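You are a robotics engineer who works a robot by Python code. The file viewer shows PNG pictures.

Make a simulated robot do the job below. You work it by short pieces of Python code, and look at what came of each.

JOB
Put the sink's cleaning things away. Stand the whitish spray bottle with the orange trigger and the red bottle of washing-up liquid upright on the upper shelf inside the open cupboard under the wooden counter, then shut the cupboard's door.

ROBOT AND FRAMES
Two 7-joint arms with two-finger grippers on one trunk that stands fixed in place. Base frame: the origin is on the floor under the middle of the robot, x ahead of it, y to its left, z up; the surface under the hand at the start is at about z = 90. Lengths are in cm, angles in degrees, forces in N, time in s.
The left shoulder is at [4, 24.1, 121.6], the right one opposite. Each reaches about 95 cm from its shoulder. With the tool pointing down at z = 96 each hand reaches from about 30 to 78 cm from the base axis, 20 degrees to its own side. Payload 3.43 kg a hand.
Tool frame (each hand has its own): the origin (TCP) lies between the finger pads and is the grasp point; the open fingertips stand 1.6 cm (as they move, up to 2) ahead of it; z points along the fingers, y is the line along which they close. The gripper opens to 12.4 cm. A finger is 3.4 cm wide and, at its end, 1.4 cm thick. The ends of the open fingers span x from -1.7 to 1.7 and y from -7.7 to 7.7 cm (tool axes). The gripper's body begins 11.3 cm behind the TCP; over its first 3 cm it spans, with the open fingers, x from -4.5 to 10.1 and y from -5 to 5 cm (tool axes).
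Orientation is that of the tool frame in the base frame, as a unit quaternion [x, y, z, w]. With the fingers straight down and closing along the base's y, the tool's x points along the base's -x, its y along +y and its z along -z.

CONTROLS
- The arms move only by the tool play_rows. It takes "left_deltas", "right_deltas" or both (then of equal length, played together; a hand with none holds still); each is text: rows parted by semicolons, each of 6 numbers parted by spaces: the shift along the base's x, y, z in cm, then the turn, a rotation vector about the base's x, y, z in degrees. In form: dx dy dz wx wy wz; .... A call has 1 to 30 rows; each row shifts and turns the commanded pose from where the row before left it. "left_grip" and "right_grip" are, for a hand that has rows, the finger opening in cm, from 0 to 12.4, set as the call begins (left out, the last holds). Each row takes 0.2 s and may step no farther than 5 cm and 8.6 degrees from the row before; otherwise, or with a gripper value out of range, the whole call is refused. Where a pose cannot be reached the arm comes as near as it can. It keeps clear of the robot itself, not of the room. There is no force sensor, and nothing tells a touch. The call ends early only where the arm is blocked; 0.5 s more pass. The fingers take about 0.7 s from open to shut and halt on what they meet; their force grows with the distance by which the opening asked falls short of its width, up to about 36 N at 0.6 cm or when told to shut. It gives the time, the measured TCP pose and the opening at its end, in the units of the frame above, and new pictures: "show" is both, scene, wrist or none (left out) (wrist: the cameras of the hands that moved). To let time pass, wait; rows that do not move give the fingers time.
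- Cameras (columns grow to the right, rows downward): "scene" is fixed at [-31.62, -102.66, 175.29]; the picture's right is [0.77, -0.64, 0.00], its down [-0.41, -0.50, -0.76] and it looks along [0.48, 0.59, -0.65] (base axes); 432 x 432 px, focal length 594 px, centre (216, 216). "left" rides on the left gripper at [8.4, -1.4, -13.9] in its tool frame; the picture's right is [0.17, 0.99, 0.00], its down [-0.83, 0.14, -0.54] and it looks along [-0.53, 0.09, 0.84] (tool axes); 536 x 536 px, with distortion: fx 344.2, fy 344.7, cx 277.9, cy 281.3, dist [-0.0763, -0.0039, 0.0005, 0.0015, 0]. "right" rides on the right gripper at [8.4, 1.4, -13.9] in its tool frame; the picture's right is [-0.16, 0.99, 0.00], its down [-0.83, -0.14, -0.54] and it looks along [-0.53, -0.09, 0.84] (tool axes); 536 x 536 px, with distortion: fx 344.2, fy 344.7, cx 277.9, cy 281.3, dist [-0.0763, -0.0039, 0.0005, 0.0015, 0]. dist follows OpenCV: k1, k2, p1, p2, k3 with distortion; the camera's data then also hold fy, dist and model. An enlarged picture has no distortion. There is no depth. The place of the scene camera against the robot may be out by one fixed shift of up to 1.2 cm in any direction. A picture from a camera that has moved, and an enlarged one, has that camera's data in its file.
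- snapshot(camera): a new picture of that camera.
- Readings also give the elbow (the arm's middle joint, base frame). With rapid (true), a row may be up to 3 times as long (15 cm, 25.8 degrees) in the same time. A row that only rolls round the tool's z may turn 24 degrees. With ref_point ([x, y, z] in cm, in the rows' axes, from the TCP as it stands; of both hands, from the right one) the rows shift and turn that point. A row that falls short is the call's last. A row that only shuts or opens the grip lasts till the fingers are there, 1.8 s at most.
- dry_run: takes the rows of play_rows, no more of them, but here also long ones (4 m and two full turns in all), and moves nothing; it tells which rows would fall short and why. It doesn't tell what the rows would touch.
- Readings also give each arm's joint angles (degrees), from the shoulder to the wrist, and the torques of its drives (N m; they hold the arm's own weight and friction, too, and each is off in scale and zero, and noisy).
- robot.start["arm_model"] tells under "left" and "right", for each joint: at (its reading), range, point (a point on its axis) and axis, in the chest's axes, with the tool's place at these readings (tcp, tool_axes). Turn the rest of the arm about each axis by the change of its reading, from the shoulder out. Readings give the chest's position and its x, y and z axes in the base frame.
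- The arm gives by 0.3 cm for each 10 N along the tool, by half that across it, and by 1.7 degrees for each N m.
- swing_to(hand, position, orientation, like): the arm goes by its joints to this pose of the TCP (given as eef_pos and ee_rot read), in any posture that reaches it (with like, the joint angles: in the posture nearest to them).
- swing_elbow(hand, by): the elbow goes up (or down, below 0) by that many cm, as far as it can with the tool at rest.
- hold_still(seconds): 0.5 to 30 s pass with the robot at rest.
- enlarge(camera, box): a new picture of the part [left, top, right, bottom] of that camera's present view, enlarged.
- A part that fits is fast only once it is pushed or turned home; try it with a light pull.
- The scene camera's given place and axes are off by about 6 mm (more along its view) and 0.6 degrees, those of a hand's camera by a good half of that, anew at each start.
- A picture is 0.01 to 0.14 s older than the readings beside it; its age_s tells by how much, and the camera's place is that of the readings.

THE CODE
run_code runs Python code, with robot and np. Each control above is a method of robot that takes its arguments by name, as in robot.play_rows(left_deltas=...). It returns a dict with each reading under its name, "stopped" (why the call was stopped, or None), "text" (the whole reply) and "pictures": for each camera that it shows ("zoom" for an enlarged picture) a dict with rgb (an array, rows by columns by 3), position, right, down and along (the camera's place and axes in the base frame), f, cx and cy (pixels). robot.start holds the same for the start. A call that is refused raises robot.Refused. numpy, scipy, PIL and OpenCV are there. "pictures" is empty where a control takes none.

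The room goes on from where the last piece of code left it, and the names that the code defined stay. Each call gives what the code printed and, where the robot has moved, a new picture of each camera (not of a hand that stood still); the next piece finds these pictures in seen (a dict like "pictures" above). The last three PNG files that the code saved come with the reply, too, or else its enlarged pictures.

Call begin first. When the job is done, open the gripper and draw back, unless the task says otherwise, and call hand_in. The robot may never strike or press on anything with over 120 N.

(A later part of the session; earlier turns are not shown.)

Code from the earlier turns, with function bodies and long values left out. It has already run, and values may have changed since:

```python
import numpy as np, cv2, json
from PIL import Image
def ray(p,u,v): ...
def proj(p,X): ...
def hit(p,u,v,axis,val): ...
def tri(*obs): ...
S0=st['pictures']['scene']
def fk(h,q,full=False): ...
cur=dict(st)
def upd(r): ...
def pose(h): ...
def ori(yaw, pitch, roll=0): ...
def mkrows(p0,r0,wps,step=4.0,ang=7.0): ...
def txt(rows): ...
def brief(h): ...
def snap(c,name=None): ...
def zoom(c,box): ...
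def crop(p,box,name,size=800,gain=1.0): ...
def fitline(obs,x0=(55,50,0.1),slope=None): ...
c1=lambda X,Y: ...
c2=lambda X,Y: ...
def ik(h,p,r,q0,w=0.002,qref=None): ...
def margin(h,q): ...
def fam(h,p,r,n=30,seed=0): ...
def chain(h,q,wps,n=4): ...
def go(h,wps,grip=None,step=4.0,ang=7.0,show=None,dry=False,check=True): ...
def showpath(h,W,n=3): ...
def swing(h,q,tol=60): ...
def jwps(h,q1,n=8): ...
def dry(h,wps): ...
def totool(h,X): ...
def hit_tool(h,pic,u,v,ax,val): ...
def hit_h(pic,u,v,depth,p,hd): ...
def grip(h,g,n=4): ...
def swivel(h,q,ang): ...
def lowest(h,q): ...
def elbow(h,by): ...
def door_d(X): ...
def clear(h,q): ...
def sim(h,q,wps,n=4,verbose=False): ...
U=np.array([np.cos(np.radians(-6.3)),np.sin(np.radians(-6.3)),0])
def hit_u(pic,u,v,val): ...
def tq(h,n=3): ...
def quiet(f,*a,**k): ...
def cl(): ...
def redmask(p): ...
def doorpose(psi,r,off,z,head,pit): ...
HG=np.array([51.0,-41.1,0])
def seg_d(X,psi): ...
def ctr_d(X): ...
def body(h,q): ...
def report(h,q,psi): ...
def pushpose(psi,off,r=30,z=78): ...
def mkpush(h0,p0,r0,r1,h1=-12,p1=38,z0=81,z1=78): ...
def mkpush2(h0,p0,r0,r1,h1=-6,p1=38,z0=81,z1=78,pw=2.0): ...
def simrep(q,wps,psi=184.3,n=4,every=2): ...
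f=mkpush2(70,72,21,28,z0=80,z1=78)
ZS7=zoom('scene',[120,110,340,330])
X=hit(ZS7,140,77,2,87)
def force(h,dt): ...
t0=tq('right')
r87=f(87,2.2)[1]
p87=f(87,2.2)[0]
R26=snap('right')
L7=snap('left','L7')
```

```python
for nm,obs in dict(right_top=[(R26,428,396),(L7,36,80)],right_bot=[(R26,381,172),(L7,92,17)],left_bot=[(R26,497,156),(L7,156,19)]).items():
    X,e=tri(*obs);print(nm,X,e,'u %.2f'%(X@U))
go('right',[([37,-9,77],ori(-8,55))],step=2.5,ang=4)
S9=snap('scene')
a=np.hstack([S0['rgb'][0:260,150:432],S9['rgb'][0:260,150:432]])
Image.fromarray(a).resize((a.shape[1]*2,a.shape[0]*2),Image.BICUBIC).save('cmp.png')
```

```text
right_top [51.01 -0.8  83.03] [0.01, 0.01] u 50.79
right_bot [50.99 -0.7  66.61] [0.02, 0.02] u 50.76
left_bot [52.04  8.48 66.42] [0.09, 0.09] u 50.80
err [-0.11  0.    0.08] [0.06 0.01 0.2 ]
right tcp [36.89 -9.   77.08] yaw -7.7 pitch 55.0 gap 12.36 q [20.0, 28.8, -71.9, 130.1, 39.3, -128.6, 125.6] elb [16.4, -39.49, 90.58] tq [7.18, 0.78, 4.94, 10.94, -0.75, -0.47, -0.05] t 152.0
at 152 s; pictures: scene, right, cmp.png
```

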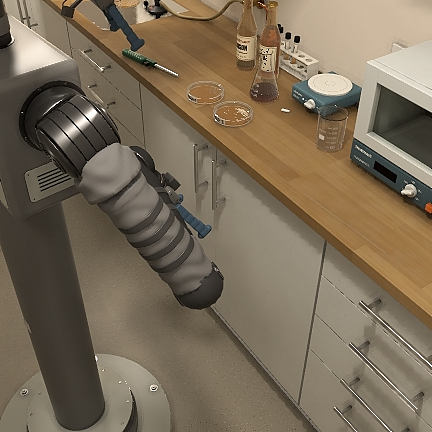

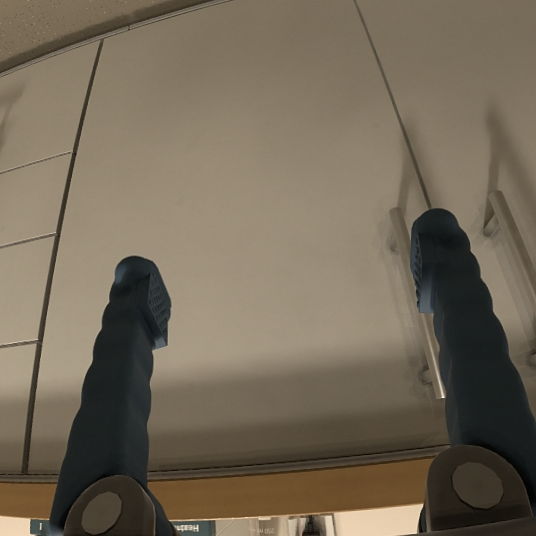

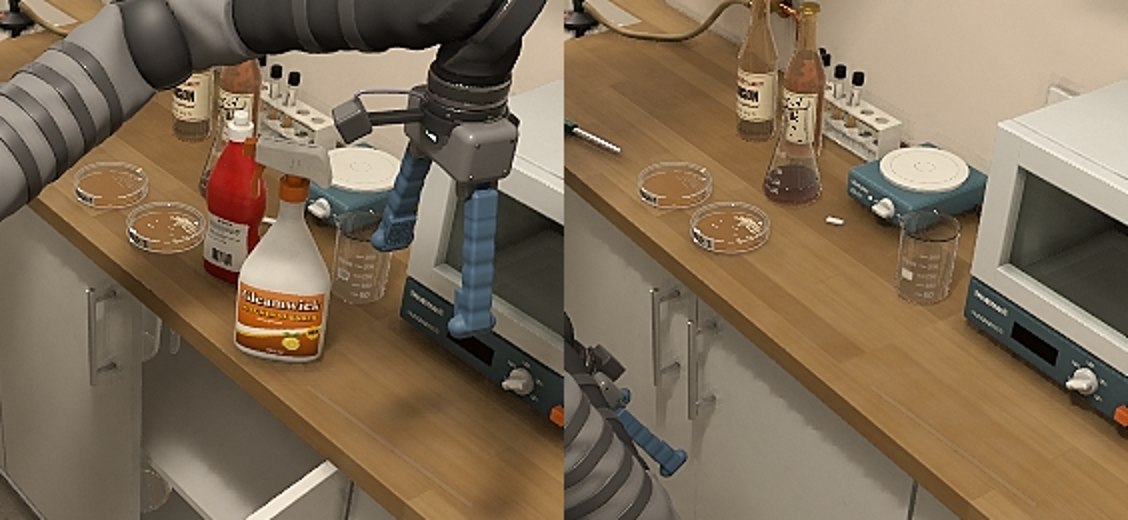

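Request:
hand_in()

```text
Handed in.
```

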